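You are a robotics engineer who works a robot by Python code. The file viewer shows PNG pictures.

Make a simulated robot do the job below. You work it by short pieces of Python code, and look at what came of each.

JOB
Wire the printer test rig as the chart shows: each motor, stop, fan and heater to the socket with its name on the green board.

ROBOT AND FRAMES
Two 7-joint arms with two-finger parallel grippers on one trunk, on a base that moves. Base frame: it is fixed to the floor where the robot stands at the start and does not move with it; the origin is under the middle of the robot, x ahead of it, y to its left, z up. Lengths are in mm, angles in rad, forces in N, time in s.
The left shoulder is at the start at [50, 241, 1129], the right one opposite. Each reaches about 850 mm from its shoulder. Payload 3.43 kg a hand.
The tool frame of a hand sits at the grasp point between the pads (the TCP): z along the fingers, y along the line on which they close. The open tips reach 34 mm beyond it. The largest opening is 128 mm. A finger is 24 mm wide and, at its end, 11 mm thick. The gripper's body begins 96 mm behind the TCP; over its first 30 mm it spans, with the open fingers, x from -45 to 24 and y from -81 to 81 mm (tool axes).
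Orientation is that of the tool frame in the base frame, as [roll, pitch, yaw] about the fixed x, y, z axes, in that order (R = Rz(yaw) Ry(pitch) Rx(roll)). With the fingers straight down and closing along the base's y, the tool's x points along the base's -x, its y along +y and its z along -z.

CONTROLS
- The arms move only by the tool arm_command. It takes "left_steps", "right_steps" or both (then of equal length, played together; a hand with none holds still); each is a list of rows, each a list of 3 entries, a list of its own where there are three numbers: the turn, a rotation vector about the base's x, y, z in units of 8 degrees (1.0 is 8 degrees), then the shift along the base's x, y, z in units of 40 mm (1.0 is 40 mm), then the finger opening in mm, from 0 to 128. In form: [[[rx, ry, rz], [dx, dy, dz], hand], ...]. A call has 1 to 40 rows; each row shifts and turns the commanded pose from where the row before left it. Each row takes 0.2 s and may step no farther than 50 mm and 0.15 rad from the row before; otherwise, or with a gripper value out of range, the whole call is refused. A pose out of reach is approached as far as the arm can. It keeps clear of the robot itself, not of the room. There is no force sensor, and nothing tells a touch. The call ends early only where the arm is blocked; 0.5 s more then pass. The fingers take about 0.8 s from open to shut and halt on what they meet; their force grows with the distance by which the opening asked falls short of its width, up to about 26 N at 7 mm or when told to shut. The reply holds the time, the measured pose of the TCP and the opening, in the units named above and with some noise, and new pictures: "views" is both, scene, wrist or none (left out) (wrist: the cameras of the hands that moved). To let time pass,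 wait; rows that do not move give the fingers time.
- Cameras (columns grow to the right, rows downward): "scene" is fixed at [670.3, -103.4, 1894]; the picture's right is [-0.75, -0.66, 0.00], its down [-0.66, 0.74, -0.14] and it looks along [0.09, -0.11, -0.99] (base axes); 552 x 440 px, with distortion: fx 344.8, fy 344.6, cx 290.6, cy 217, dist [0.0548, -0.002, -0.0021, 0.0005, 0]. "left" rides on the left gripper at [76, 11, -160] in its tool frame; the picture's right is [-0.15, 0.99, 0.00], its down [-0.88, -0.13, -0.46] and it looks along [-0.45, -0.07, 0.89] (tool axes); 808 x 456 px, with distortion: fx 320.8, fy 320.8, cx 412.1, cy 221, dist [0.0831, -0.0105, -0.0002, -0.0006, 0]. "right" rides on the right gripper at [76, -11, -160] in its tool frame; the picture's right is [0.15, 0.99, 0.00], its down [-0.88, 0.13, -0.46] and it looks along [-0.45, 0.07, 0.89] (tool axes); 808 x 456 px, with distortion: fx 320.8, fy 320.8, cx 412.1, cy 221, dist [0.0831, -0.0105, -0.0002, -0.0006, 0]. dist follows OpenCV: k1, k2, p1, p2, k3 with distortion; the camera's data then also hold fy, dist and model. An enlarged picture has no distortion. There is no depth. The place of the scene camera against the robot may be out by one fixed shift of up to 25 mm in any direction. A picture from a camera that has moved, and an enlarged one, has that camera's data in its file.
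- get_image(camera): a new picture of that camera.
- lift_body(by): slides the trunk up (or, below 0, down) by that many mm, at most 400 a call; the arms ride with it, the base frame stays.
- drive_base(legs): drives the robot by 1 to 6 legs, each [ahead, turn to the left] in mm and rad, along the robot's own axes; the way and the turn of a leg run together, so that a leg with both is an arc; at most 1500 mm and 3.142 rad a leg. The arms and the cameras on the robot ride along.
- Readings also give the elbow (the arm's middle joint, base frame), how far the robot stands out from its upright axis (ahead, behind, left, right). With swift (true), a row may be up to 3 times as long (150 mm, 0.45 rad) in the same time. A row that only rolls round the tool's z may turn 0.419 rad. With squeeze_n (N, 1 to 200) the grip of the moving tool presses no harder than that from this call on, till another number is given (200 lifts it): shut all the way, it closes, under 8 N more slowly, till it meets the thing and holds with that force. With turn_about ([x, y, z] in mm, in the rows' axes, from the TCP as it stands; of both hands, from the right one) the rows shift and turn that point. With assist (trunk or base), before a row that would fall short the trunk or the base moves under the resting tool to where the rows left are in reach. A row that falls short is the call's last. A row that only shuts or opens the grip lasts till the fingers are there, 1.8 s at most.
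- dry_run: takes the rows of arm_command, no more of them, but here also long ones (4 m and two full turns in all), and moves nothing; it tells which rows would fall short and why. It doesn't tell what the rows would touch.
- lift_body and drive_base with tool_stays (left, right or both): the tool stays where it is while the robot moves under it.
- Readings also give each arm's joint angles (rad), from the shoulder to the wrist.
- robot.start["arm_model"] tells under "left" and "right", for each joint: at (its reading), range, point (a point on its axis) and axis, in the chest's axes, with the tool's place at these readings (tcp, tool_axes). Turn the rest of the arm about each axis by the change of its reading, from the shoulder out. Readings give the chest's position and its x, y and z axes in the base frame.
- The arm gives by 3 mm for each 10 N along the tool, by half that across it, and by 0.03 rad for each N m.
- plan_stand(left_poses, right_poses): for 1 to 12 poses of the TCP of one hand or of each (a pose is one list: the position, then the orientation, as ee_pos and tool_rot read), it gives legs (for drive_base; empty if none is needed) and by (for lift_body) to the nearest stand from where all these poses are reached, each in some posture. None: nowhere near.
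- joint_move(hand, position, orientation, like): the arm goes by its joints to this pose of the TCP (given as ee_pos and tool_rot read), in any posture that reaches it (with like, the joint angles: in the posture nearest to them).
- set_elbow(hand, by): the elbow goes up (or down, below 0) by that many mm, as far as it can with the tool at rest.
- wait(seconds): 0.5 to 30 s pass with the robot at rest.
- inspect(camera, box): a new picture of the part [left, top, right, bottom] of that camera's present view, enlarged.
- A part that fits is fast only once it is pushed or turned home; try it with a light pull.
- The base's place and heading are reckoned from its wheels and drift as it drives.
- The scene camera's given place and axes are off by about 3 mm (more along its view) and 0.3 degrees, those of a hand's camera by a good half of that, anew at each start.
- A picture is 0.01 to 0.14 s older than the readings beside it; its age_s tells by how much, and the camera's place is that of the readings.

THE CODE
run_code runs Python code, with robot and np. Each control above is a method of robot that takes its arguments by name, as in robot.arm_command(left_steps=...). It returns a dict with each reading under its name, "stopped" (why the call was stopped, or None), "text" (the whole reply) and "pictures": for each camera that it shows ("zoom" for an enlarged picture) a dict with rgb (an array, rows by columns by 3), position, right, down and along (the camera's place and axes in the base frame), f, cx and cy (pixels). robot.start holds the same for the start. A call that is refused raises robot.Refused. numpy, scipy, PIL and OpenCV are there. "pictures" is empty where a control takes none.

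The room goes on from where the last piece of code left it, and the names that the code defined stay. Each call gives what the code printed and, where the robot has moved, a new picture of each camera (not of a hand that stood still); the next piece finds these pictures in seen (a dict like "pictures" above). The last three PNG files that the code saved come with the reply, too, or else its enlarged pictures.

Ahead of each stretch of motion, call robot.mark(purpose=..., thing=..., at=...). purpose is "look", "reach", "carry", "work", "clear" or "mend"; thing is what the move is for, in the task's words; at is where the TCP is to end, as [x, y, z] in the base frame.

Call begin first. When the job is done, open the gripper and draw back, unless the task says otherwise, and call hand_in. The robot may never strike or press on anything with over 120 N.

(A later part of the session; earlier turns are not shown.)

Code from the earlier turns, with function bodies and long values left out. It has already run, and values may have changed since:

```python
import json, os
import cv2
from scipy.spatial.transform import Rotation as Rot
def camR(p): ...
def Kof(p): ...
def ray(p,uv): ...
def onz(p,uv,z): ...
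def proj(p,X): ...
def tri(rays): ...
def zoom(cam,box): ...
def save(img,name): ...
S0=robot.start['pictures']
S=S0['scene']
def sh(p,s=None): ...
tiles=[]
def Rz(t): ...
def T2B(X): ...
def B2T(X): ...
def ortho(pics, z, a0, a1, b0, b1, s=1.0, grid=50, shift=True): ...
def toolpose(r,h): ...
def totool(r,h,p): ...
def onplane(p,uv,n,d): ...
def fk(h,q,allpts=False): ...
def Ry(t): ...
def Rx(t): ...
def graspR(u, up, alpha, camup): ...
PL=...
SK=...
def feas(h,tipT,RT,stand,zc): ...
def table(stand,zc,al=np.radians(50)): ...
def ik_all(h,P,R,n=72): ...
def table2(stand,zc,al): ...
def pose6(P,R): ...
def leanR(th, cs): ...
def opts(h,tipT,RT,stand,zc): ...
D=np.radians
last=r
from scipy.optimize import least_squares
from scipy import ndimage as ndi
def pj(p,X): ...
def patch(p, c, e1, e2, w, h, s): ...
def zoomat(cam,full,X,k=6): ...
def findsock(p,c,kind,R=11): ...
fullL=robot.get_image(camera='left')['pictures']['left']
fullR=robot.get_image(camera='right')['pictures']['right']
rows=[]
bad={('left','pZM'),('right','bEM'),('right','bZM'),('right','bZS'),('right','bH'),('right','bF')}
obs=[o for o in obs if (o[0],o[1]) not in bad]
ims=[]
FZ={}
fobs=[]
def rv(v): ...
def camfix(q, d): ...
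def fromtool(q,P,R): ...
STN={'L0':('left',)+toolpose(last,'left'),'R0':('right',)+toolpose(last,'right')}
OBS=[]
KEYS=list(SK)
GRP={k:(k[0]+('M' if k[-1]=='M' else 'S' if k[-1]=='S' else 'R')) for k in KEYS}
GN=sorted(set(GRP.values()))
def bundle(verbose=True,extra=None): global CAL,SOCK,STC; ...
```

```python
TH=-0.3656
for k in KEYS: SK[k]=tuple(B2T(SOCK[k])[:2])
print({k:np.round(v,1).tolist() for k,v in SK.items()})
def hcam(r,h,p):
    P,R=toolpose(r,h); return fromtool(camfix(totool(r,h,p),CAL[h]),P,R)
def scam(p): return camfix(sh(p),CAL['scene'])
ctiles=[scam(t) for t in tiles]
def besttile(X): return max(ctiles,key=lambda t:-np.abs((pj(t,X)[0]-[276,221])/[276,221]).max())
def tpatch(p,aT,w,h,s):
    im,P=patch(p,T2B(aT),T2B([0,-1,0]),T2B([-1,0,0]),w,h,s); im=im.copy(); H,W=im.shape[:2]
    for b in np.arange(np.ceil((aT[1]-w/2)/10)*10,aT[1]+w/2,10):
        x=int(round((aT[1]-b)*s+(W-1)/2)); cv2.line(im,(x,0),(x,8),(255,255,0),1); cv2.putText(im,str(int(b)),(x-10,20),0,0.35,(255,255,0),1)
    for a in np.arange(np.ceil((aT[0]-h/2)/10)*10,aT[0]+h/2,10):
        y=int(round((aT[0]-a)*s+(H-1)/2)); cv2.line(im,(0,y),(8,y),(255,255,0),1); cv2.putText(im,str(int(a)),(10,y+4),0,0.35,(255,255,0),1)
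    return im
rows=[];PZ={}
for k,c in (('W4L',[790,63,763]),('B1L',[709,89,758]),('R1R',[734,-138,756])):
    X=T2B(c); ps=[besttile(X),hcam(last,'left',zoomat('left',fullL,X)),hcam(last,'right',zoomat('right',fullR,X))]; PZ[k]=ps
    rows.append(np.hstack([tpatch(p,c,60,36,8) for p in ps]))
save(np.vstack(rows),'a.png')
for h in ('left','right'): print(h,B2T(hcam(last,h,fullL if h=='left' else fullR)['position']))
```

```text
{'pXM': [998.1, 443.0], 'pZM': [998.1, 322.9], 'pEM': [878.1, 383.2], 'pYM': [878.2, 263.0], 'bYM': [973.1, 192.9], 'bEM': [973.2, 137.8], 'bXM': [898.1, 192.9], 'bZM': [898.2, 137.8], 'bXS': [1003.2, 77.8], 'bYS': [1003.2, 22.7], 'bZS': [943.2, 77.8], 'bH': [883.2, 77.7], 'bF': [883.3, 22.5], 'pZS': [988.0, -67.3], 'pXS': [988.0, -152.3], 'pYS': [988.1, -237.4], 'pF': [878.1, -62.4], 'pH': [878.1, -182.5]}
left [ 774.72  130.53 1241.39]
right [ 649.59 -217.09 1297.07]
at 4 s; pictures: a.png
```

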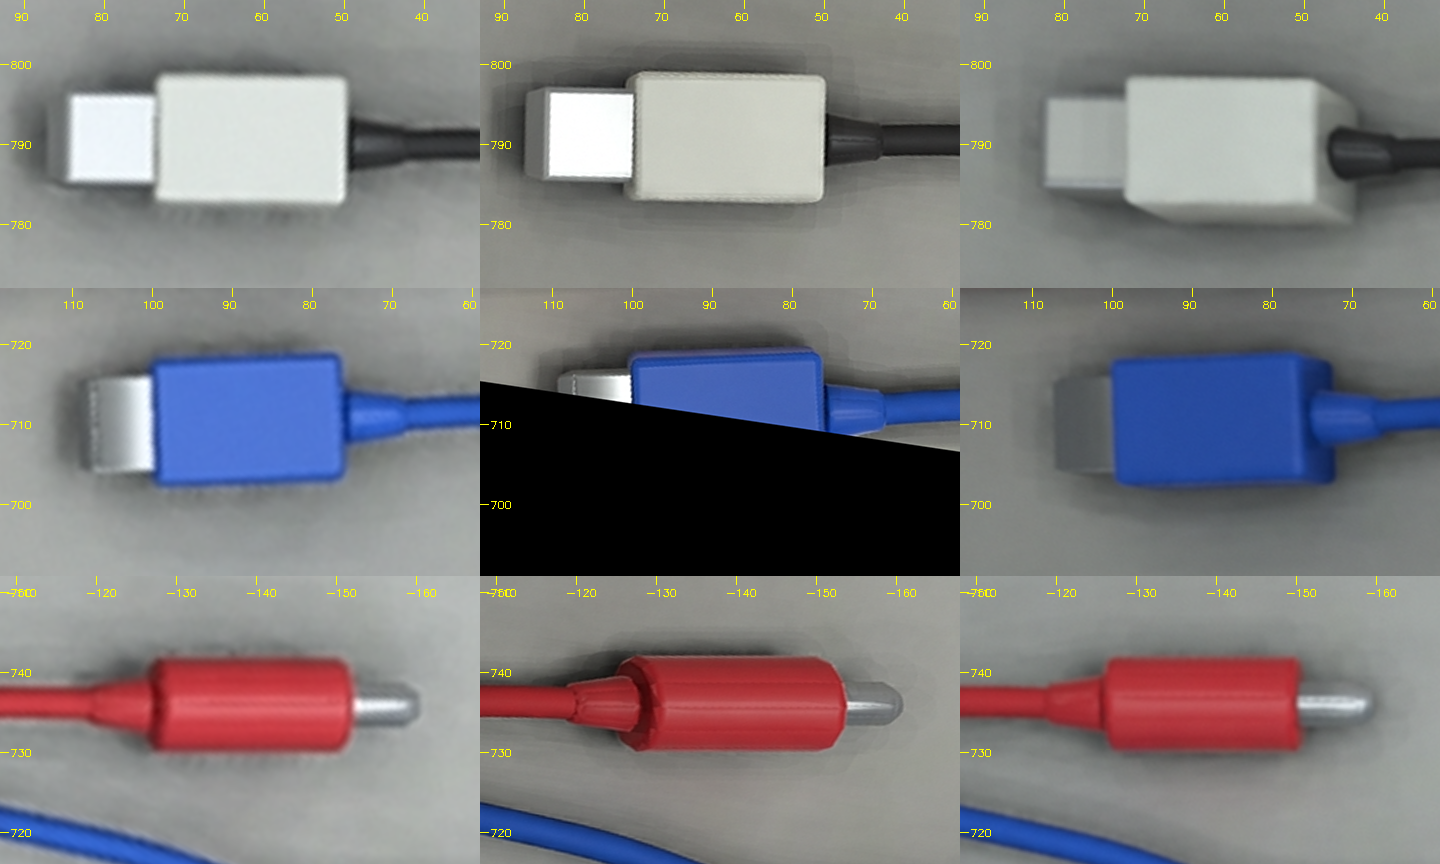

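```python
from scipy.spatial.transform import Slerp
ZT=749.8
DIM={'W':dict(T=12,W=16,Lt=13.5,t=8,w=12),'B':dict(T=8,W=16,Lt=9,t=4.5,w=12),'R':dict(T=11.6,W=11.6,Lt=9,t=5.3,w=5.3)}
RTB=Rz(TH)
def meas(r,h):
    P,R=toolpose(r,h); return B2T(P),RTB.T@R
CMD={h:list(meas(last,h))+[128.] for h in ('left','right')}   # commanded TCP (T frame), R, opening
def dense(start,keys,smooth=0.5):
    ks=[start]+[list(k) for k in keys]; Ps=[];Rs=[];Gs=[];ms=[];m0=0
    for A,B in zip(ks[:-1],ks[1:]):
        ang=np.linalg.norm(Rot.from_matrix(B[1]@A[1].T).as_rotvec()); L=max(np.hypot(np.linalg.norm(B[0]-A[0])/48,ang/0.145*0.9),0.01)
        t=np.linspace(0,1,max(int(L*20),3)+1)[(0 if not Ps else 1):]
        R=Slerp([0,1],Rot.from_matrix([A[1],B[1]]))(t).as_matrix()
        tip=(A[0]+34*A[1][:,2])[None]*(1-t[:,None])+(B[0]+34*B[1][:,2])[None]*t[:,None]
        Ps.append(tip-34*R[:,:,2]);Rs.append(R);Gs.append(A[2]+(B[2]-A[2])*t);ms.append(m0+L*t);m0+=L
    m=np.concatenate(ms); X=np.hstack([np.vstack(Ps),np.vstack(Rs).reshape(-1,9),np.concatenate(Gs)[:,None]])
    u=np.linspace(0,m0,max(int(m0*20),5)); X=np.stack([np.interp(u,m,X[:,i]) for i in range(13)],1)
    if smooth and len(keys)>1:
        n=len(X)-1; Y=np.vstack([2*X[0]-X[:0:-1],X,2*X[-1]-X[-2::-1]]); X=ndi.gaussian_filter1d(Y,min(smooth*20,n/5),axis=0)[n:2*n+1]
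    return X
def mkrows(h,keys,n=None,speed=1.0,smooth=0.5,start=None):
    start=start or CMD[h]; X=dense(start,keys,smooth); Rr=Rot.from_matrix(X[:,3:12].reshape(-1,3,3))
    d=np.maximum(np.linalg.norm(np.diff(X[:,:3],axis=0),axis=1)/47,(Rr[1:]*Rr[:-1].inv()).magnitude()/0.143)+1e-9; m=np.r_[0,np.cumsum(d)]
    def prof(n): i=np.arange(n); return np.minimum(1,np.minimum((i+1)/2.5,(n-i)/3.))
    if n is None:
        n=1
        while m[-1]*prof(n).max()/prof(n).sum()>speed or m[-1]*prof(n)[-1]/prof(n).sum()>speed/2.5: n+=1
    u=np.cumsum(prof(n))/prof(n).sum()*m[-1]
    Y=np.stack([np.interp(u,m,X[:,i]) for i in range(13)],1)
    rows=[];P,R,_=start; poses=[]
    for i,y in enumerate(Y):
        Pn,Rn,g=(y[:3],Rot.from_matrix(y[3:12].reshape(3,3)).as_matrix(),y[12]) if i<n-1 else keys[-1]
        w=T2B(Rot.from_matrix(Rn@R.T).as_rotvec())/np.radians(8); dp=T2B(Pn-P)/40
        rows.append([[float(x) for x in w],[float(x) for x in dp],float(np.clip(g,0,128))]); P,R=np.array(Pn),Rn; poses.append([P,R,float(g)])
    return rows,poses
def plan(left=None,right=None,**kw):
    d={h:k for h,k in (('left',left),('right',right)) if k}
    n=max(len(mkrows(h,k,**kw)[0]) for h,k in d.items())
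    return {h:mkrows(h,k,n=n,**kw) for h,k in d.items()}
def dry(pl): return robot.dry_run(**{h+'_steps':v[0] for h,v in pl.items()})['text']
LOG=[]
def run(pl,quiet=False,**kw):
    global last
    r=robot.arm_command(**{h+'_steps':v[0] for h,v in pl.items()},**kw); last=r
    if r['stopped']: print('STOPPED',r['text'])
    for h,v in pl.items():
        CMD[h]=v[1][-1]; P,R=meas(r,h); e=P-CMD[h][0]; er=Rot.from_matrix(R@CMD[h][1].T).as_rotvec()*1000; LOG.append((h,r['t'],e,er))
        if not quiet: print(h,'t',r['t'],'rows',len(v[0]),'tcp',P,'err',e,'mrad',np.round(er,1),'g',r[h+'_gripper_width'],'q',np.round(r[h+'_joint angles'],2),'zc',r['chest position'][2])
    if r['stopped']: raise RuntimeError('stopped')
    return r
def mv(h,keys,speed=1.0,smooth=0.5,**kw): return run(plan(**{h:keys},speed=speed,smooth=smooth),**kw)
def grip(h,g,**kw):
    return run({h:([[[0,0,0],[0,0,0],float(g)]],[[CMD[h][0],CMD[h][1],float(g)]])},**kw)
def mark(purpose,thing,P): robot.mark(purpose=purpose,thing=thing,at=[round(float(x),1) for x in T2B(P)])
def plugframe(yaw):
    # columns: s (to the tip), w, h (up); yaw = direction of the tip in T frame
    return Rz(yaw)
def grasp(kind,O,F,alpha,typeA,sL=-16.5,clr=1.3):
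    # O: shoulder centre on the plug axis; F: plug frame
    u,up=F[:,0],F[:,2]; R=graspR(u,up,alpha,typeA)
    Lc=O+sL*u+(-DIM[kind]['T']/2+clr)*up; C=Lc+11.75*(np.cos(alpha)*u+np.sin(alpha)*up)
    return C-34*R[:,2],R
UP=np.array([0,0,1.])
O=np.array([790.8,73.5,ZT+6]); F=plugframe(np.pi/2)
Pg,Rg=grasp('W',O,F,D(50),True); print(Pg,Rg)
RL=leanR(D(40),-1)
pl=plan(right=[(Pg+np.array([0,-15,35]),Rg,34)],left=[(np.array([760,480,1000.]),RL,34)])
print(len(pl['right'][0])); print(dry(pl))
```

```text
[790.8   38.51 781.96] [[ 0.    1.    0.  ]
 [ 0.64 -0.    0.77]
 [ 0.77  0.   -0.64]]
15
right hand would fall short: row 13, 14, 15 (row 13: joint 1, 2 at its end (1 is at the shoulder); short by 11.0 mm and 0.052 rad; another posture of the arm reaches the last pose; with assist the robot looks for a place from which the rows are in reach)
at 4 s; pictures: scene
```

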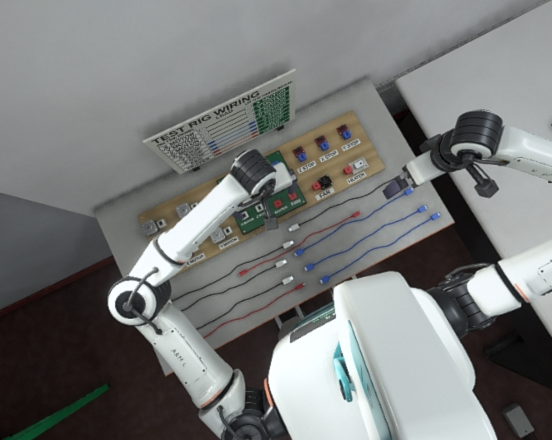

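```python
def chest(r):
    return B2T(r['chest position']), RTB.T@np.array(r['chest axes']).T
def ikT(h,P,R,zc=None,n=72):
    C,Rc=chest(last)
    if zc: C=np.array([C[0],C[1],zc])
    return ik_all(h,Rc.T@(P-C),Rc.T@R,n)
print(chest(last))
def best(h,P,R,zc=None,br=1):
    o,d=ikT(h,P,R,zc); o=[s for s in o if s[0][5]*br>0 and s[0][4]*br<0 and s[0][1]<1.57 and abs(s[1][1])>150]
    return (max(o,key=lambda s:s[2]) if o else None),d
for h,k,th,cs in [('left','W3L',-45,-1),('left','W2L',-45,-1),('left','W3R',50,-1),('left','R2R',50,-1),('left','R1L',-45,-1),('right','B3R',45,1),('right','B2R',45,1),('right','B3L',-50,1),('right','R1R',45,1)]:
    R=leanR(D(th),cs); P=np.array([PL[k][0]-4,PL[k][1],757])-34*R[:,2]
    for zc in (1180,1228):
        b,d=best(h,P,R,zc); print(k,zc,int(d),None if b is None else (b[0],b[1],round(b[2],2)))
q0=np.array(last['right_joint angles']); Ph=Pg+np.array([0,-20,50])
o,d=ikT('right',Ph,Rg); o=[s for s in o if s[0][5]>0 and s[0][1]<1.57]
for s in o[::3]: print(s[0],s[1],round(s[2],2))
b,_=best('right',Ph,Rg); C,Rc=chest(last)
for t in np.linspace(0,1,11):
    P,R,pts,_=fk('right',q0+(b[0]-q0)*t,True); print(C+Rc@(P+34*R[:,2]),Rc@R[:,2],C+Rc@pts[3])
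```

```text
(array([ 411.26,   99.08, 1178.8 ]), array([[ 1.,  0.,  0.],
       [-0.,  1., -0.],
       [-0.,  0.,  1.]]))
W3L 1180 302 (array([ 1.27,  1.22, -2.25,  2.24, -2.54,  1.72, -0.21]), array([161.35, 527.2 , -47.41]), np.float64(0.28))
W3L 1228 340 (array([ 1.19,  1.1 , -2.29,  2.09, -2.56,  1.62, -0.12]), array([188.01, 510.67, -69.18]), np.float64(0.27))
W2L 1180 349 (array([ 1.31,  1.1 , -2.14,  2.06, -2.41,  1.7 , -0.32]), array([196.93, 510.14, -50.3 ]), np.float64(0.31))
W2L 1228 382 (array([ 1.14,  1.03, -2.06,  1.92, -2.48,  1.63, -0.3 ]), array([203.54, 498.44, -81.86]), np.float64(0.37))
W3R 1180 312 (array([-0.44,  0.11,  0.07,  2.2 , -2.13,  1.69, -1.42]), array([ -63.97,  275.98, -286.87]), np.float64(0.31))
W3R 1228 351 (array([-0.45,  0.18,  0.  ,  2.05, -2.11,  1.52, -1.5 ]), array([ -65.23,  297.12, -282.99]), np.float64(0.47))
R2R 1180 290 (array([-0.57,  0.  ,  0.01,  2.28, -2.25,  1.67, -1.47]), array([-101.46,  242.14, -271.22]), np.float64(0.23))
R2R 1228 332 (array([-0.57,  0.  ,  0.01,  2.12, -2.26,  1.56, -1.59]), array([-101.11,  242.29, -271.41]), np.float64(0.39))
R1L 1180 434 (array([ 1.46,  0.01, -2.25,  1.69, -1.64,  1.69,  0.18]), array([356.83, 229.16, -47.06]), np.float64(0.31))
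R1L 1228 462 (array([ 1.33, -0.01, -2.27,  1.56, -1.74,  1.67,  0.15]), array([347.82, 223.35, -86.54]), np.float64(0.29))
B3R 1180 278 (array([ 1.29,  1.13, -2.38,  2.33, -2.53,  1.78, -0.01]), array([ 185.32, -515.51,  -53.74]), np.float64(0.19))
B3R 1228 319 (array([ 1.09,  1.06, -2.27,  2.17, -2.59,  1.72, -0.  ]), array([ 189.66, -504.47,  -87.37]), np.float64(0.27))
B2R 1180 300 (array([ 1.28,  1.01, -2.26,  2.25, -2.4 ,  1.8 , -0.03]), array([ 217.53, -495.11,  -62.54]), np.float64(0.2))
B2R 1228 338 (array([ 1.12,  0.95, -2.19,  2.1 , -2.48,  1.74, -0.03]), array([ 218.65, -483.98,  -95.21]), np.float64(0.26))
B3L 1180 282 (array([-0.64,  0.01,  0.04,  2.31, -2.24,  1.66, -1.51]), array([-118.08, -243.44, -261.24]), np.float64(0.2))
B3L 1228 325 (array([-0.63,  0.01,  0.03,  2.15, -2.24,  1.56, -1.63]), array([-116.27, -243.95, -262.39]), np.float64(0.36))
R1R 1180 409 (array([ 1.46,  0.17, -2.26,  1.81, -1.75,  1.7 ,  0.17]), array([ 354.68, -279.53,  -46.83]), np.float64(0.31))
R1R 1228 438 (array([ 1.33,  0.15, -2.27,  1.67, -1.84,  1.67,  0.14]), array([ 346.89, -272.95,  -85.69]), np.float64(0.29))
[ 0.1   0.03  0.04  1.92 -2.18  1.87 -1.24] [ 100.86 -251.93 -306.26] 0.13
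[ 1.73  0.76 -2.49  1.92 -0.01  0.3  -2.02] [ 282.93 -445.51   21.39] 0.08
[ 1.5   0.9  -2.16  1.92 -0.73  0.38 -1.41] [ 253.69 -474.28  -25.2 ] 0.41
[ 1.17  0.98 -1.73  1.92 -1.13  0.56 -1.13] [ 222.28 -487.86  -77.  ] 0.6
[ 0.79  0.97 -1.27  1.92 -1.37  0.77 -1.01] [ 190.84 -485.32 -130.47] 0.6
[ 0.49  0.86 -0.87  1.92 -1.54  0.98 -0.98] [ 161.52 -466.82 -181.97] 0.6
[ 0.29  0.7  -0.57  1.92 -1.68  1.2  -0.99] [ 136.3  -433.65 -227.99] 0.6
[ 0.18  0.52 -0.35  1.92 -1.82  1.41 -1.03] [ 116.92 -388.05 -265.38] 0.59
[ 0.12  0.31 -0.17  1.92 -1.96  1.62 -1.1 ] [ 104.69 -333.13 -291.62] 0.39
[ 0.1   0.1  -0.01  1.92 -2.12  1.81 -1.2 ] [ 100.44 -272.63 -304.9 ] 0.19
[ 726.91 -208.13 1105.46] [ 0.  0. -1.] [ 499.53 -402.94 1343.16]
[ 742.49 -217.87 1081.69] [ 0.04  0.17 -0.98] [ 478.28 -422.18 1312.23]
[ 759.32 -218.69 1054.31] [ 0.09  0.33 -0.94] [ 465.79 -437.   1276.61]
[ 776.97 -208.47 1024.37] [ 0.13  0.48 -0.87] [ 462.98 -446.96 1238.9 ]
[ 794.27 -186.13  993.37] [ 0.16  0.59 -0.79] [ 469.98 -451.85 1201.91]
[ 809.19 -152.16  962.8 ] [ 0.17  0.68 -0.71] [ 486.19 -451.64 1168.39]
[ 819.22 -109.    933.46] [ 0.16  0.75 -0.64] [ 510.27 -446.54 1140.79]
[822.13 -61.15 905.03] [ 0.13  0.79 -0.6 ] [ 540.35 -436.92 1121.08]
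[817.04 -14.83 876.08] [ 0.09  0.81 -0.58] [ 574.17 -423.3  1110.57]
[805.28  22.76 844.76] [ 0.04  0.8  -0.6 ] [ 609.31 -406.28 1109.96]
[790.87  44.46 809.97] [-0.    0.77 -0.64] [ 643.36 -386.47 1119.25]
at 4 s; pictures: none, as the robot has not moved
```

```python
mark('reach','the leads on the left side; makes room over the green board',[760,480,1000])
run(plan(left=[(np.array([760,480,1000.]),RL,34)]))
Ph=Pg+np.array([0,-15,45])
mark('reach','white plug of the Y MOTOR lead',Pg)
p6=pose6(T2B(Ph),RTB@Rg)
r=robot.joint_move(hand='right',position=p6[:3],orientation=p6[3:],like=[1.0,0.98,-1.5,1.92,-1.25,0.66,-1.05]); last=r; print(r['text'])
CMD['right']=[Ph,Rg,128.]
P,R=meas(r,'right'); print(P-Ph,Rot.from_matrix(R@Rg.T).as_rotvec()*1000)
```

```text
left t 7.6 rows 14 tcp [ 759.92  480.   1001.  ] err [-0.08  0.    1.  ] mrad [ 3.1 -5.8 -2.7] g 33.7 q [ 1.4   1.64 -1.4   1.78 -0.87  1.48 -1.47] zc 1177.2
t: 11.6
left_ee_pos: [881.4, 176.1, 1001.3]
left_tool_rot: [-3.134, -0.693, -1.945]
left_gripper_width: 33.7
left_joint angles: [1.562, 1.641, -1.552, 1.777, -0.881, 1.491, -1.464]
left_elbow: [661.7, 443.0, 1179.1]
right_ee_pos: [748.5, -260.9, 827.6]
right_tool_rot: [3.136, -0.874, 1.211]
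right_gripper_width: 128.1
right_joint angles: [0.948, 0.967, -1.475, 1.901, -1.285, 0.663, -1.054]
right_elbow: [441.8, -583.0, 1064.5]
trunk travel left (down, up): [-350.0, 51.0]
robot x, y, heading: [416.1, -54.8, -0.37]
stands out: [462.0, 280.0, 609.0, 549.0]
chest position: [419.7, -54.2, 1178.7]
chest axes: [[0.9332, -0.3593, 0.0001], [0.3593, 0.9332, 0.0001], [-0.0001, -0.0001, 1.0]]
[1.51 0.43 0.64] [ 1.35 -3.59  1.52]
at 12 s; pictures: scene, right, left
```

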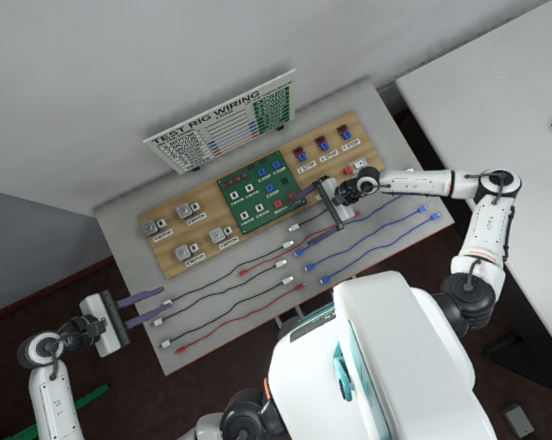

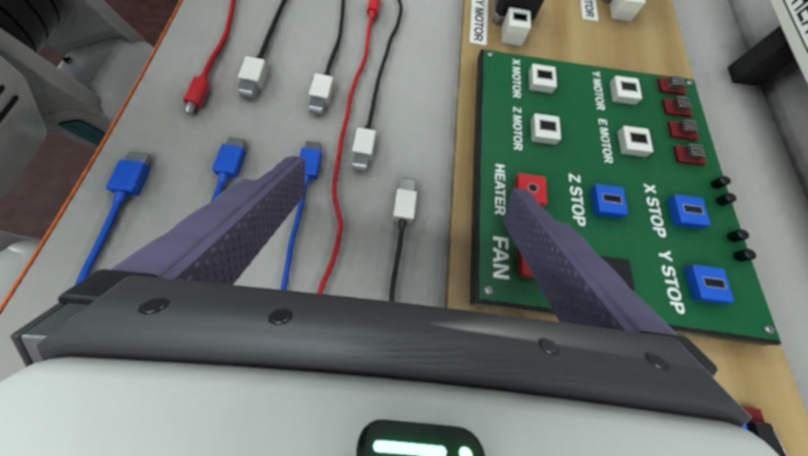

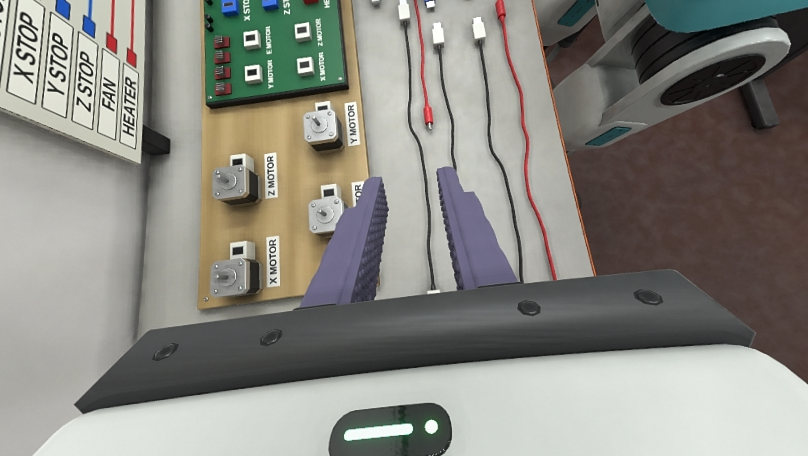

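```python
def strip(p): return {k:v for k,v in p.items() if k!='rgb'}
SZ={'M':(13.05,9.05),'S':(13.0,5.5),'R':(5.55,5.5)}
def addstation(h,name,keys=None,show=False):
    full=robot.get_image(camera=h)['pictures'][h]; cf=hcam(last,h,full); n=0; ims=[]
    for k in (keys or KEYS):
        u,v=pj(cf,SOCK[k])[0]
        if not(15<u<793 and 12<v<300) or (SOCK[k]-cf['position'])@cf['along']<0: continue
        z=zoomat(h,cf,SOCK[k]); f,im=findsock(hcam(last,h,z),SOCK[k],k)
        if f is None: continue
        ok=np.abs(np.array(f[2])-SZ[GRP[k][1]]).max()<0.5 and np.linalg.norm(f[0]-SOCK[k])<5
        if show: print(k,B2T(f[0]-SOCK[k]),np.round(f[2],1),ok)
        if ok: OBS.append((name,k,strip(totool(last,h,z)),f[1])); n+=1
    if n: STN[name]=(h,)+toolpose(last,h)
    return n
addstation('right','R1',show=True); addstation('left','L1',show=True)
s=bundle()
print({k:np.round(B2T(SOCK[k]),1).tolist() for k in KEYS})
```

```text
pYM [ 1.81  2.1  -0.  ] [12.9  8.7] True
bYM [ 2.5  1.5 -0. ] [13.  9.] True
bEM [ 2.38  1.06 -0.  ] [13.  9.] True
bXM [ 1.88  1.56 -0.  ] [13.  9.] True
bZM [ 1.81  1.13 -0.  ] [13.  9.] True
bXS [2.65 0.71 0.  ] [13.2  5.5] True
bYS [2.53 0.27 0.  ] [13.2  5.6] True
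bZS [2.13 0.77 0.  ] [13.2  5.5] True
bH [1.69 0.93 0.  ] [5.6 5.5] True
pXM [ 2.48 -0.46 -0.  ] [13.   9.1] True
pZM [ 2.61 -0.88 -0.  ] [13.1  8.7] True
pEM [ 2.27 -0.55 -0.  ] [13.   9.2] True
pYM [ 2.37 -2.6   0.  ] [13.1  5.7] False
bYM [ 2.83 -1.36 -0.  ] [13.  9.] True
bEM [ 2.88 -1.86 -0.  ] [13.  9.] True
bXM [ 2.51 -1.37 -0.  ] [13.1  9.1] True
bZM [ 2.5  -1.76 -0.  ] [13.1  9.2] True
rms 0.3478092420261125 max 1.1628089413622404
scene [-4.55 11.03 -0.37 -5.15 -3.5   2.68] +- [2.98 2.32 1.51 2.03 2.72 1.  ]
left [-0.2  -0.63 -0.27 -2.96 -0.92 -1.2 ] +- [0.44 0.28 0.72 1.03 1.24 1.09]
right [ 0.99  1.74  1.53 -0.88  0.75  0.18] +- [0.42 0.26 0.69 0.99 1.17 1.01]
fg [-0.01 -0.26 -0.2 ] +- [0.11 0.27 0.45]
z [5.81 5.86 5.83 3.84 3.99 3.94] +- [0.68 0.71 0.7  0.69 0.78 0.81]
['bM', 'bR', 'bS', 'pM', 'pR', 'pS']
[[ 0.21 -0.14  0.27  0.23  0.1  -0.51]
 [ 0.22  0.08  0.17  0.15 -0.2  -0.32]
 [ 0.02  0.01 -0.43  0.02  0.07  0.17]
 [-0.44  0.02 -0.01  0.41  0.35 -0.23]]
{'pXM': [999.5, 442.9, 781.8], 'pZM': [999.4, 322.7, 781.8], 'pEM': [879.5, 383.1, 781.8], 'pYM': [879.3, 262.9, 781.8], 'bYM': [974.3, 192.8, 783.8], 'bEM': [974.2, 137.7, 783.8], 'bXM': [899.3, 192.9, 783.8], 'bZM': [899.2, 137.8, 783.8], 'bXS': [1004.1, 77.7, 783.8], 'bYS': [1004.1, 22.6, 783.8], 'bZS': [944.1, 77.7, 783.8], 'bH': [884.1, 77.8, 783.9], 'bF': [884.1, 22.6, 783.9], 'pZS': [988.8, -67.4, 781.9], 'pXS': [988.7, -152.3, 781.9], 'pYS': [988.7, -237.3, 781.9], 'pF': [879.0, -62.4, 782.0], 'pH': [878.9, -182.4, 782.0]}
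at 12 s; pictures: 138_zoom.png, 139_zoom.png, 140_zoom.png
```

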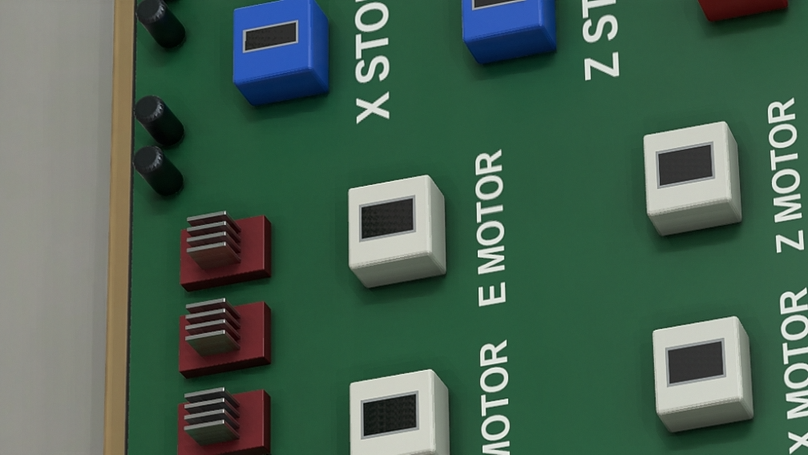

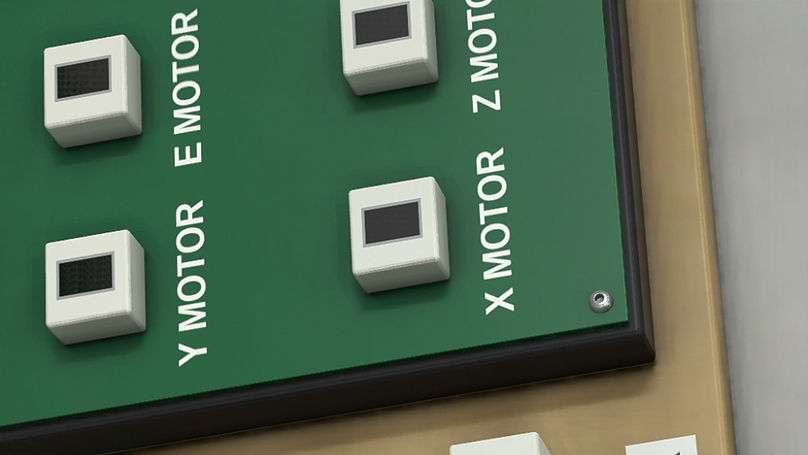

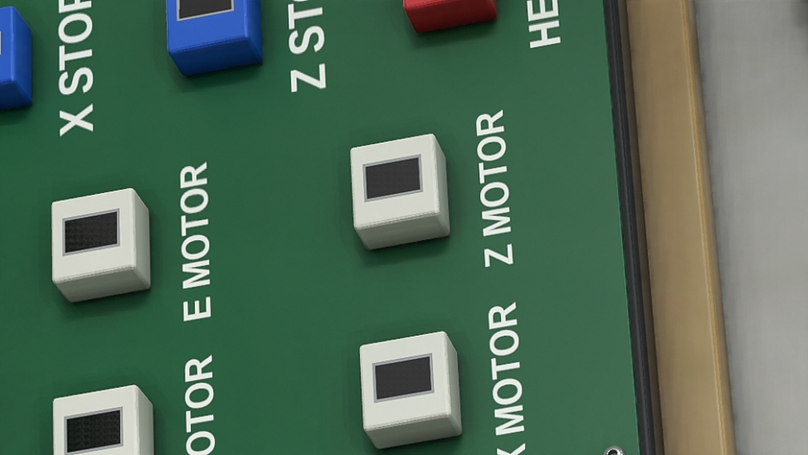

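```python
from scipy.spatial import ConvexHull
ZT=750.0
def tcam(p):
    o=dict(p); o['position']=B2T(p['position'])
    for k in ('right','down','along'): o[k]=B2T(p[k])
    return o
def refresh():
    global ctiles,SO
    ctiles=[scam(t) for t in tiles]; SO={k:B2T(SOCK[k]) for k in KEYS}
refresh()
sph=np.array([[np.cos(a)*np.cos(e),np.sin(a)*np.cos(e),np.sin(e)] for a in np.arange(0,6.28,np.pi/8) for e in np.linspace(-np.pi/2,np.pi/2,9)])
def rbox(lo,hi,r): return np.vstack([np.array([x,y,z])+r*sph for x in (lo[0]+r,hi[0]-r) for y in (lo[1]+r,hi[1]-r) for z in (lo[2]+r,hi[2]-r)])
def rect(s,w,h): return np.array([[s,a*w/2,b*h/2] for a in (1,-1) for b in (1,-1)])
def ring(s,r): t=np.arange(0,6.283,np.pi/24); return np.stack([0*t+s,r*np.cos(t),r*np.sin(t)],1)
def mkmodel():
    global MOD
    MOD={'W':[rbox((-24,-8,-6),(0,8,6),1.0),np.vstack([rect(0,12,8),rect(11,12,8),rect(13.5,10,6)])],
         'B':[rbox((-24,-8,-4),(0,8,4),1.0),np.vstack([rect(0,12,4.5),rect(7,12,4.5),rect(9,10.4,2.9)])],
         'R':[np.vstack([ring(-24,5.0),ring(-23.3,5.75),ring(-0.7,5.75),ring(0,5.0)]),np.vstack([ring(0,2.65),ring(7,2.65),ring(9,1.6)])]}
    for k in MOD: MOD[k]=[m[ConvexHull(m).vertices] for m in MOD[k]]
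mkmodel()
RELIEF=np.vstack([ring(-24,3.6),ring(-60,6)])
def hits(eq,o,X,eps=0.3):
    # does the segment from o to X pass through convex body eq?
    d=X-o; L=np.linalg.norm(d,axis=1); n=eq[:,:3]; a=(n@o+eq[:,3])[None,:]; b=d@n.T
    with np.errstate(all='ignore'): t=-a/b
    t0=np.where(b<0,t,-np.inf).max(1); t1=np.where(b>0,t,np.inf).min(1)
    return (t0<t1)&(t0<1-eps/L)&(t1>0)
def fingers(g,m=0.7):
    out=[]
    for sy in (1,-1):
        y0=g/2-m*0.5
        out.append(np.array([[x*(11.8+m),sy*y,z] for x in (1,-1) for y,z in ((y0,34+m),(y0+11+m,34+m),(y0,-100),(y0+27,-100),(y0+17,0))]))
    return out
EQC={}
def edgepts(kind,O,F,p,occ,step=0.7,parts=(0,1)):
    o=(p['position']-O)@F; out=[]
    if kind not in EQC: EQC[kind]=[ConvexHull(m).equations for m in MOD[kind]]+[ConvexHull(RELIEF).equations]
    eqo=[ConvexHull((c-O)@F).equations for c in occ]
    for i in parts:
        m=MOD[kind][i]; uv=pj(p,O+m@F.T); hv=ConvexHull(uv).vertices; pts=[];ns=[]
        for a,b in zip(hv,np.roll(hv,-1)):
            e=uv[b]-uv[a]; l=np.linalg.norm(e)*np.linalg.norm(o)/p['f']; n=int(l/step+np.random.RandomState(a).rand())
            for t in (np.arange(n)+.5)/max(n,1): pts.append(m[a]+(m[b]-m[a])*t); ns.append(np.array([e[1],-e[0]])/np.linalg.norm(e))
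        pts=np.array(pts);ns=np.array(ns); ok=~hits(EQC[kind][1-i],o,pts,0.05)&~hits(EQC[kind][2],o,pts,-30 if i==0 else 0.3)
        if i==1: ok&=pts[:,0]>0.6
        for eq in eqo: ok&=~hits(eq,o,pts,-3)
        out+=[(a,b,i) for a,b in zip(pts[ok],ns[ok])]
    return np.array([a[0] for a in out]),np.array([a[1] for a in out]),np.array([a[2] for a in out])
def search(img,uv,ns,rng):
    ts=np.arange(-rng-1,rng+1.01,0.5); Q=(uv[:,None,:]+ts[None,:,None]*ns[:,None,:]).astype(np.float32)
    pr=cv2.remap(img,Q[...,0],Q[...,1],cv2.INTER_LINEAR); g=np.linalg.norm(pr[:,2:]-pr[:,:-2],axis=2); t=ts[1:-1]
    w=g*np.exp(-0.5*(t/rng)**2)[None]; pk=np.zeros_like(g,bool); pk[:,1:-1]=(g[:,1:-1]>=g[:,:-2])&(g[:,1:-1]>=g[:,2:]); w=w*pk
    j=np.clip(w.argmax(1),1,len(t)-2); r=np.arange(len(uv)); a,b,c=g[r,j-1],g[r,j],g[r,j+1]
    off=t[j]+0.5*np.clip(0.5*(a-c)/np.minimum(a-2*b+c,-1e-6),-1,1)
    H,W=img.shape[:2]; ins=(uv[:,0]>3)&(uv[:,0]<W-4)&(uv[:,1]>3)&(uv[:,1]<H-4)
    return off,np.clip((b-1.2)/4,0,1)*(w.max(1)>0)*ins
def fitplug(kind,O,F,views,sig,rngs=(2.0,1.2,0.7,0.45,0.35),parts=(0,1),prior=None):
    # views: list of (camera, occluders) ; sig: prior sd in plug axes [s,w,h, rot s,w,h]
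    O0,F0=(np.array(O,float),np.array(F,float)) if prior is None else prior; sig=np.array(sig,float)
    x=np.r_[(O-O0)@F0,Rot.from_matrix(F0.T@F).as_rotvec()]
    def pose(x): return O0+F0@x[:3],F0@rv(x[3:])
    imgs=[cv2.GaussianBlur(p['rgb'].astype(np.float32),(0,0),1.0) for p,_ in views]
    for rg in rngs:
        O,F=pose(x); data=[]
        for (p,occ),img in zip(views,imgs):
            X,ns,pi=edgepts(kind,O,F,p,occ,parts=parts); k=p['f']/np.linalg.norm(O-p['position']); uv=pj(p,O+X@F.T)
            off,w=search(img,uv,ns,max(rg*k,1.5)); data.append((p,X,ns,uv+off[:,None]*ns,w,k,pi))
        def res(x):
            O,F=pose(x); r=[]
            for p,X,ns,tg,w,k,_ in data:
                e=((pj(p,O+X@F.T)-tg)*ns).sum(1)/k; c=max(rg*0.35,0.15); e=np.sign(e)*c*np.sqrt(np.log1p((e/c)**2)); r.append(e*w/np.hypot(0.25,1.0/k))
            return np.r_[np.concatenate(r),x/sig]
        s=least_squares(res,x,x_scale=[1,1,1,.03,.03,.03]); x=s.x
    O,F=pose(x); sd=np.sqrt(np.diag(np.linalg.inv(s.jac.T@s.jac)))
    q=[]
    for p,X,ns,tg,w,k,_ in data:
        e=((pj(p,O+X@F.T)-tg)*ns).sum(1)/k; q.append(round(float(np.mean((np.abs(e)<0.25)&(w>0.2))),2))
    return O,F,dict(x=x,sd=sd,q=q,data=data)
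def overlay(kind,O,F,views,size=330,span=52,extra=None,cen=None):
    ims=[]
    for p,occ in views:
        k=p['f']/np.linalg.norm(O-p['position']); c=pj(p,O-6*F[:,0] if cen is None else cen)[0]; s=size/(span*k)
        M=np.array([[s,0,size/2-s*c[0]],[0,s,size/2-s*c[1]]]); im=cv2.warpAffine(p['rgb'],M,(size,size),flags=cv2.INTER_CUBIC if s>1 else cv2.INTER_AREA)
        X,ns,_=edgepts(kind,O,F,p,occ,step=1.2)
        for u in pj(p,O+X@F.T)*s+M[:,2]: cv2.circle(im,(int(round(u[0]*8)),int(round(u[1]*8))),7,(0,255,0),-1,cv2.LINE_AA,3)
        if extra is not None:
            for u in pj(p,extra)*s+M[:,2]: cv2.circle(im,(int(round(u[0]*8)),int(round(u[1]*8))),7,(255,255,0),-1,cv2.LINE_AA,3)
        ims.append(im)
    return np.hstack(ims)
def handview(h,X,k=6):
    # enlarged view of T-frame point X; returns camera in T frame and finger occluders in T frame
    full=tcam(hcam(last,h,robot.get_image(camera=h)['pictures'][h])); z=tcam(hcam(last,h,zoomat(h,full,X,k))); P,R=meas(last,h)
    return z,[P+f@R.T for f in fingers(last[h+'_gripper_width'])]
def sceneview(X):
    return tcam(scam(zoomat('scene',tcam(scam(S)),X))),[]
def yawof(F): return np.arctan2(F[1,0],F[0,0])
O=np.array([792,73.5,756.]);F=plugframe(np.pi/2)
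V=[handview('right',O-6*F[:,0]),sceneview(O)]
O1,F1,inf=fitplug('W',O,F,V,[3,3,1,0.02,0.02,0.1]); print(O1,np.degrees(yawof(F1)),inf['x'],inf['sd'],inf['q'])
O2,F2,inf=fitplug('W',O,F,V[:1],[3,3,3,0.02,0.02,0.1]); print(O2,np.degrees(yawof(F2)),inf['x'],inf['sd'],inf['q'])
save(overlay('W',O1,F1,V,size=500),'a.png')
```

```text
[792.35  73.8  755.55] 88.56216641798412 [ 0.3  -0.35 -0.45 -0.01  0.01 -0.03] [0.19 0.08 0.36 0.01 0.02 0.  ] [0.8, 0.08]
[792.38  74.51 754.11] 88.62153447434453 [ 1.01 -0.38 -1.89 -0.    0.02 -0.02] [0.33 0.08 0.63 0.01 0.02 0.  ] [0.86]
at 12 s; pictures: a.png
```

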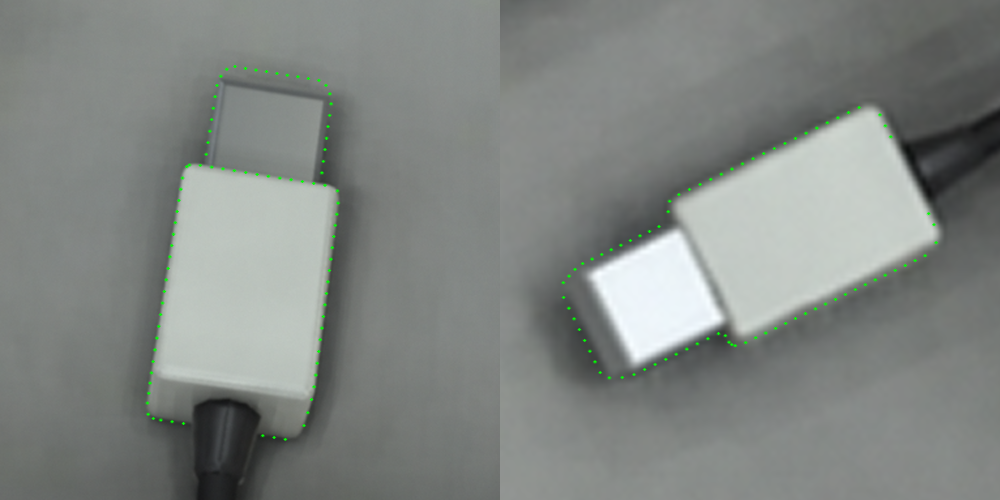

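```python
def rebase(h):
    P,R=meas(last,h); CMD[h]=[P,R,CMD[h][2]]
def setg(pl,h,g):
    for r in pl[h][0]: r[2]=float(g)
    pl[h][1][-1][2]=float(g); return pl
Op=np.array([O1[0],O1[1],756.]);Fp=plugframe(yawof(F1))
Pg,Rg=grasp('W',Op,Fp,D(50),True)
rebase('right')
pl=setg({'right':mkrows('right',[(Pg,Rg,28)],n=11)},'right',28)
run(pl)
V=[handview('right',Op-6*Fp[:,0])]
O1,F1,inf=fitplug('W',Op,Fp,V,[3,3,1,0.02,0.02,0.1]); print(O1,np.degrees(yawof(F1)),inf['x'],inf['sd'],inf['q'])
P,R=meas(last,'right'); print('in tool',(O1-P)@R,'want',(Op-Pg)@Rg)
save(np.hstack([overlay('W',O1,F1,V,size=455),V[0][0]['rgb']]),'a.png')
```

```text
right t 14.1 rows 11 tcp [788.56  37.07 782.1 ] err [-2.91 -1.75 -0.06] mrad [-5.6  2.5 -4.4] g 28.3 q [ 0.88  0.89 -1.51  1.82 -1.35  0.58 -1.06] zc 1178.7
[793.44  73.09 755.25] 88.82732242267926 [-0.68 -1.1  -0.75  0.    0.    0.  ] [0.3  0.05 0.51 0.01 0.02 0.  ] [0.89]
in tool [ 2.93  3.87 44.93] want [ 2.46 -0.   43.62]
at 14 s; pictures: scene, right, a.png
```

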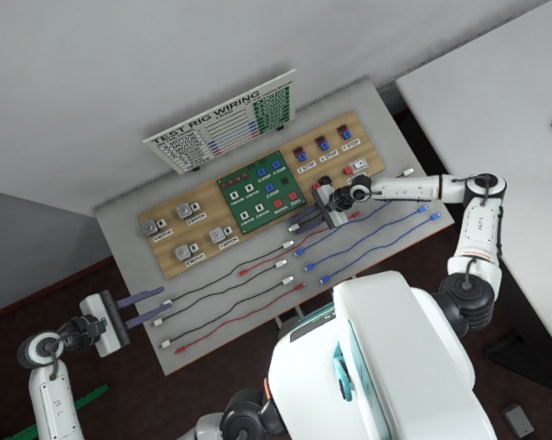

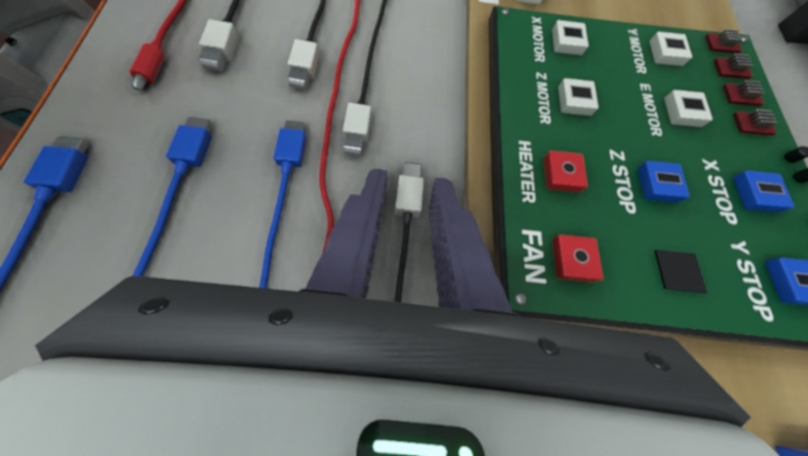

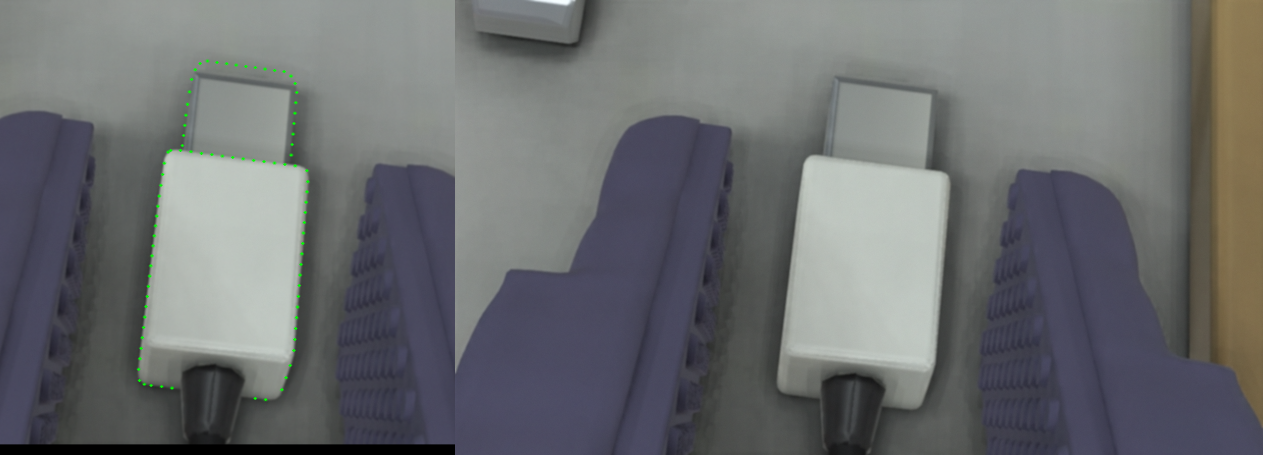

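```python
seenS=set()
for s_,k,q,uv in OBS:
    if s_!='scene' and s_ not in seenS: seenS.add(s_); print(s_,q['position'],np.round(q['along'],4).tolist(),np.round(q['right'],4).tolist())
for h in ('left','right'):
    q=totool(robot.start,h,S0[h]); print('start',h,q['position'],np.round(q['along'],4).tolist(),np.round(q['right'],4).tolist())
p=robot.get_image(camera='right')['pictures']['right']; q=totool(last,'right',p); print('now',q['position'],np.round(q['along'],4).tolist(),np.round(q['right'],4).tolist(),p['position'])
print(seen['right']['position'])
print(last['text'])
print(open('now.json').read()[:1500])
```

```text
L0 [  76.36   11.7  -159.65] [-0.4525, -0.0679, 0.8891] [-0.1477, 0.9891, 0.0003]
R0 [  75.    -10.63 -158.42] [-0.4514, 0.0655, 0.8899] [0.1465, 0.9892, 0.0015]
R1 [  73.59  -12.03 -159.1 ] [-0.4509, 0.0666, 0.8901] [0.1476, 0.9891, 0.0007]
L1 [  74.38   10.1  -159.55] [-0.4505, -0.0655, 0.8904] [-0.1465, 0.9892, -0.0014]
start left [  75.39   13.   -160.38] [-0.4509, -0.0683, 0.8899] [-0.1471, 0.9891, 0.0014]
start right [  75.53  -10.07 -158.66] [-0.45, 0.0687, 0.8903] [0.1466, 0.9893, -0.0023]
now [  74.71   -8.03 -159.98] [-0.4509, 0.067, 0.8901] [0.1474, 0.9891, 0.0002] [ 714.3 -312.3  942.6]
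[ 714.3 -312.3  942.6]
t: 14.1
left_ee_pos: [881.4, 176.2, 1001.2]
left_tool_rot: [-3.134, -0.693, -1.945]
left_gripper_width: 33.7
left_joint angles: [1.562, 1.641, -1.552, 1.777, -0.881, 1.489, -1.466]
left_elbow: [661.7, 443.0, 1179.1]
right_ee_pos: [749.7, -247.3, 782.1]
right_tool_rot: [-3.138, -0.867, 1.173]
right_gripper_width: 28.3
right_joint angles: [0.876, 0.888, -1.508, 1.817, -1.346, 0.581, -1.056]
right_elbow: [450.8, -567.4, 1046.5]
right joints allow a turn about the tool's z of: [5.585, -1.92]
trunk travel left (down, up): [-350.0, 51.0]
robot x, y, heading: [416.1, -54.8, -0.37]
stands out: [443.0, 280.0, 609.0, 533.0]
chest position: [419.7, -54.2, 1178.7]
chest axes: [[0.9332, -0.3593, 0.0001], [0.3593, 0.9332, 0.0], [-0.0001, 0.0, 1.0]]
{"scene": "pics/147_scene", "right": "pics/147_right", "left": "pics/147_left"}
at 14 s; pictures: none, as the robot has not moved
```

```python
def mount(h):
    sg=1 if h=='left' else -1
    al=np.array([-0.4509,-0.0670*sg,0.8901]); al/=np.linalg.norm(al); rt=np.array([-0.1470*sg,0.9891,0.]); rt-=al*(rt@al); rt/=np.linalg.norm(rt)
    return np.array([76.,11*sg,-160]),np.array([rt,np.cross(al,rt),al]).T
def orth(M): u,s,vt=np.linalg.svd(M); return u@vt
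def camtool(h,p):
    m,M=mount(h); R=orth(camR(p))@M.T; return np.array(p['position'])-R@m,R
def nominal(h,p):
    m,M=mount(h); q=dict(p); q['position']=m; q['right'],q['down'],q['along']=M.T; return q
EE={}
new=[];NS={}
for s_,k,q,uv in OBS:
    if s_=='scene': new.append((s_,k,q,uv)); continue
    h,P,R=STN[s_]; EE[s_]=(P,R); NS[s_]=(h,)+camtool(h,fromtool(q,P,R)); new.append((s_,k,nominal(h,q),uv))
OBS=new;STN=NS
fobs=[(h,nominal(h,strip(q)),uv,sx,sy) for h,q,uv,sx,sy in fobs]
def hcam(r,h,p):
    P,R=camtool(h,p); return fromtool(camfix(nominal(h,p),CAL[h]),P,R)
def addstation(h,name,keys=None,show=False):
    full=robot.get_image(camera=h)['pictures'][h]; cf=hcam(last,h,full); n=0
    for k in (keys or KEYS):
        u,v=pj(cf,SOCK[k])[0]
        if not(15<u<793 and 12<v<290) or (SOCK[k]-cf['position'])@cf['along']<0: continue
        z=zoomat(h,cf,SOCK[k]); f,im=findsock(hcam(last,h,z),SOCK[k],k)
        if f is None: continue
        ok=np.abs(np.array(f[2])-SZ[GRP[k][1]]).max()<0.5 and np.linalg.norm(f[0]-SOCK[k])<5
        if show: print(k,B2T(f[0]-SOCK[k]),np.round(f[2],1),ok)
        if ok: OBS.append((name,k,strip(nominal(h,z)),f[1])); n+=1
    if n: STN[name]=(h,)+camtool(h,full); EE[name]=toolpose(last,h)
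    return n
addstation('right','R2')
s=bundle(); refresh()
for n in STN: print(n,'ee - cam',B2T(EE[n][0]-STN[n][1]),'fit - cam',B2T(STC[n][:3]),B2T(STC[n][3:])*1000)
for t in (3,4,5): pass
p=robot.get_image(camera='left')['pictures']['left']; print(p['position'],[json.load(open('pics/'+f)) for f in sorted(os.listdir('pics')) if f.endswith('left.json')][-4:])
save(np.zeros((8,8,3),np.uint8),'a.png')
```

```text
rms 0.4050172949223412 max 1.9969129810705575
scene [-5.06 10.9  -1.16 -5.25 -4.21  3.17] +- [2.95 2.26 1.48 1.99 2.68 0.96]
left [-0.1  -0.13  0.15 -2.59 -1.56 -1.61] +- [0.43 0.28 0.68 1.02 1.21 1.06]
right [ 0.1   1.77  2.62 -0.48  0.96 -0.27] +- [0.4  0.24 0.62 0.9  1.04 0.93]
fg [ 0.   -0.18 -0.08] +- [0.11 0.26 0.44]
z [5.   5.04 5.05 2.98 3.34 3.37] +- [0.61 0.63 0.62 0.61 0.72 0.75]
['bM', 'bR', 'bS', 'pM', 'pR', 'pS']
[[ 0.19 -0.55 -0.1   0.3   0.07 -0.52]
 [-0.01  0.07  0.46  0.45 -0.47 -0.11]
 [ 0.28 -0.5   0.07 -0.32 -0.3   0.09]
 [-0.03 -0.05 -0.14  0.47  0.15  0.19]
 [-0.42  1.   -0.28  0.77  0.61  0.45]]
L0 ee - cam [ 0.05 -0.55  0.19] fit - cam [ 0.38 -0.44 -0.1 ] [ 0.26  0.17 -0.52]
R0 ee - cam [-1.1  -0.11  1.55] fit - cam [-0.03  0.06  0.46] [ 0.59 -0.28 -0.11]
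R1 ee - cam [1.09 0.86 2.43] fit - cam [ 0.44 -0.37  0.07] [-0.19 -0.4   0.09]
L1 ee - cam [-0.64 -0.86  1.37] fit - cam [-0.01 -0.06 -0.14] [0.38 0.31 0.19]
R2 ee - cam [-2.95  0.9   1.  ] fit - cam [-0.75  0.78 -0.28] [0.5  0.85 0.45]
[ 887.3  221.8 1171.3] [{'position': [887.2, 221.8, 1171.5], 'right': [-0.881, 0.4628, -0.0983], 'down': [0.4729, 0.8553, -0.2117], 'along': [-0.0139, -0.233, -0.9724], 'f': 320.8, 'cx': 412.1, 'cy': 221.0, 'fy': 320.8, 'dist': [0.0831, -0.0105, -0.0002, -0.0006, 0], 'model': 'radial', 'age_s': 0.083}, {'position': [887.2, 221.8, 1171.5], 'right': [-0.881, 0.4628, -0.0983], 'down': [0.4729, 0.8553, -0.2117], 'along': [-0.0139, -0.233, -0.9724], 'f': 320.8, 'cx': 412.1, 'cy': 221.0, 'fy': 320.8, 'dist': [0.0831, -0.0105, -0.0002, -0.0006, 0], 'model': 'radial', 'age_s': 0.083}, {'position': [887.3, 221.8, 1171.3], 'right': [-0.881, 0.4627, -0.0982], 'down': [0.4728, 0.8553, -0.2118], 'along': [-0.014, -0.2331, -0.9724], 'f': 320.8, 'cx': 412.1, 'cy': 221.0, 'fy': 320.8, 'dist': [0.0831, -0.0105, -0.0002, -0.0006, 0], 'model': 'radial', 'age_s': 0.076}, {'position': [887.3, 221.8, 1171.3], 'right': [-0.881, 0.4627, -0.0982], 'down': [0.4728, 0.8553, -0.2118], 'along': [-0.014, -0.2331, -0.9724], 'f': 320.8, 'cx': 412.1, 'cy': 221.0, 'fy': 320.8, 'dist': [0.0831, -0.0105, -0.0002, -0.0006, 0], 'model': 'radial', 'age_s': 0.076}]
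at 14 s; pictures: a.png
```

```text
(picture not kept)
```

```python
d0=S0['left']['position']-S0['right']['position']; d1=fullL['position']-fullR['position']
R0_=orth(camR(S0['left'])); R1_=orth(camR(fullL))
print(R0_.T@d0,R1_.T@d1)
print(Rot.from_matrix((R0_.T@orth(camR(S0['right']))).T@(R1_.T@orth(camR(fullR)))).as_rotvec()*1000)
def fkT(r,h):
    C,Rc=chest(r); P,R=fk(h,r[h+'_joint angles']); return C+Rc@P,Rc@R
for h in ('left','right'):
    p=robot.get_image(camera=h)['pictures'][h]; P,R=camtool(h,p)
    print(h,'cam',B2T(P),'ee',meas(last,h)[0],'fk',fkT(last,h)[0],'cmd',CMD[h][0])
    print(Rot.from_matrix(RTB.T@R@CMD[h][1].T).as_rotvec()*1000)
print(Ph,B2T(STN['R1'][1]),Rot.from_matrix(RTB.T@STN['R1'][2]@graspR((0,1,0),UP,D(50),True).T).as_rotvec()*1000)
```

```text
[363.97  37.5   83.32] [364.3   36.87  82.89]
[-0.86  1.1  -0.2 ]
left cam [760.92 480.45 999.73] ee [ 760.15  479.66 1001.2 ] fk [ 760.82  479.11 1000.46] cmd [ 760.  480. 1000.]
[ 4.47 -4.3  -4.15]
right cam [791.51  36.17 781.1 ] ee [788.56  37.07 782.1 ] fk [790.25  37.7  781.26] cmd [791.48  38.82 782.16]
[-5.6   2.24 -3.95]
[790.8   23.51 826.96] [791.22  23.08 825.17] [ 1.27 -3.56  2.47]
at 14 s; pictures: none, as the robot has not moved
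```

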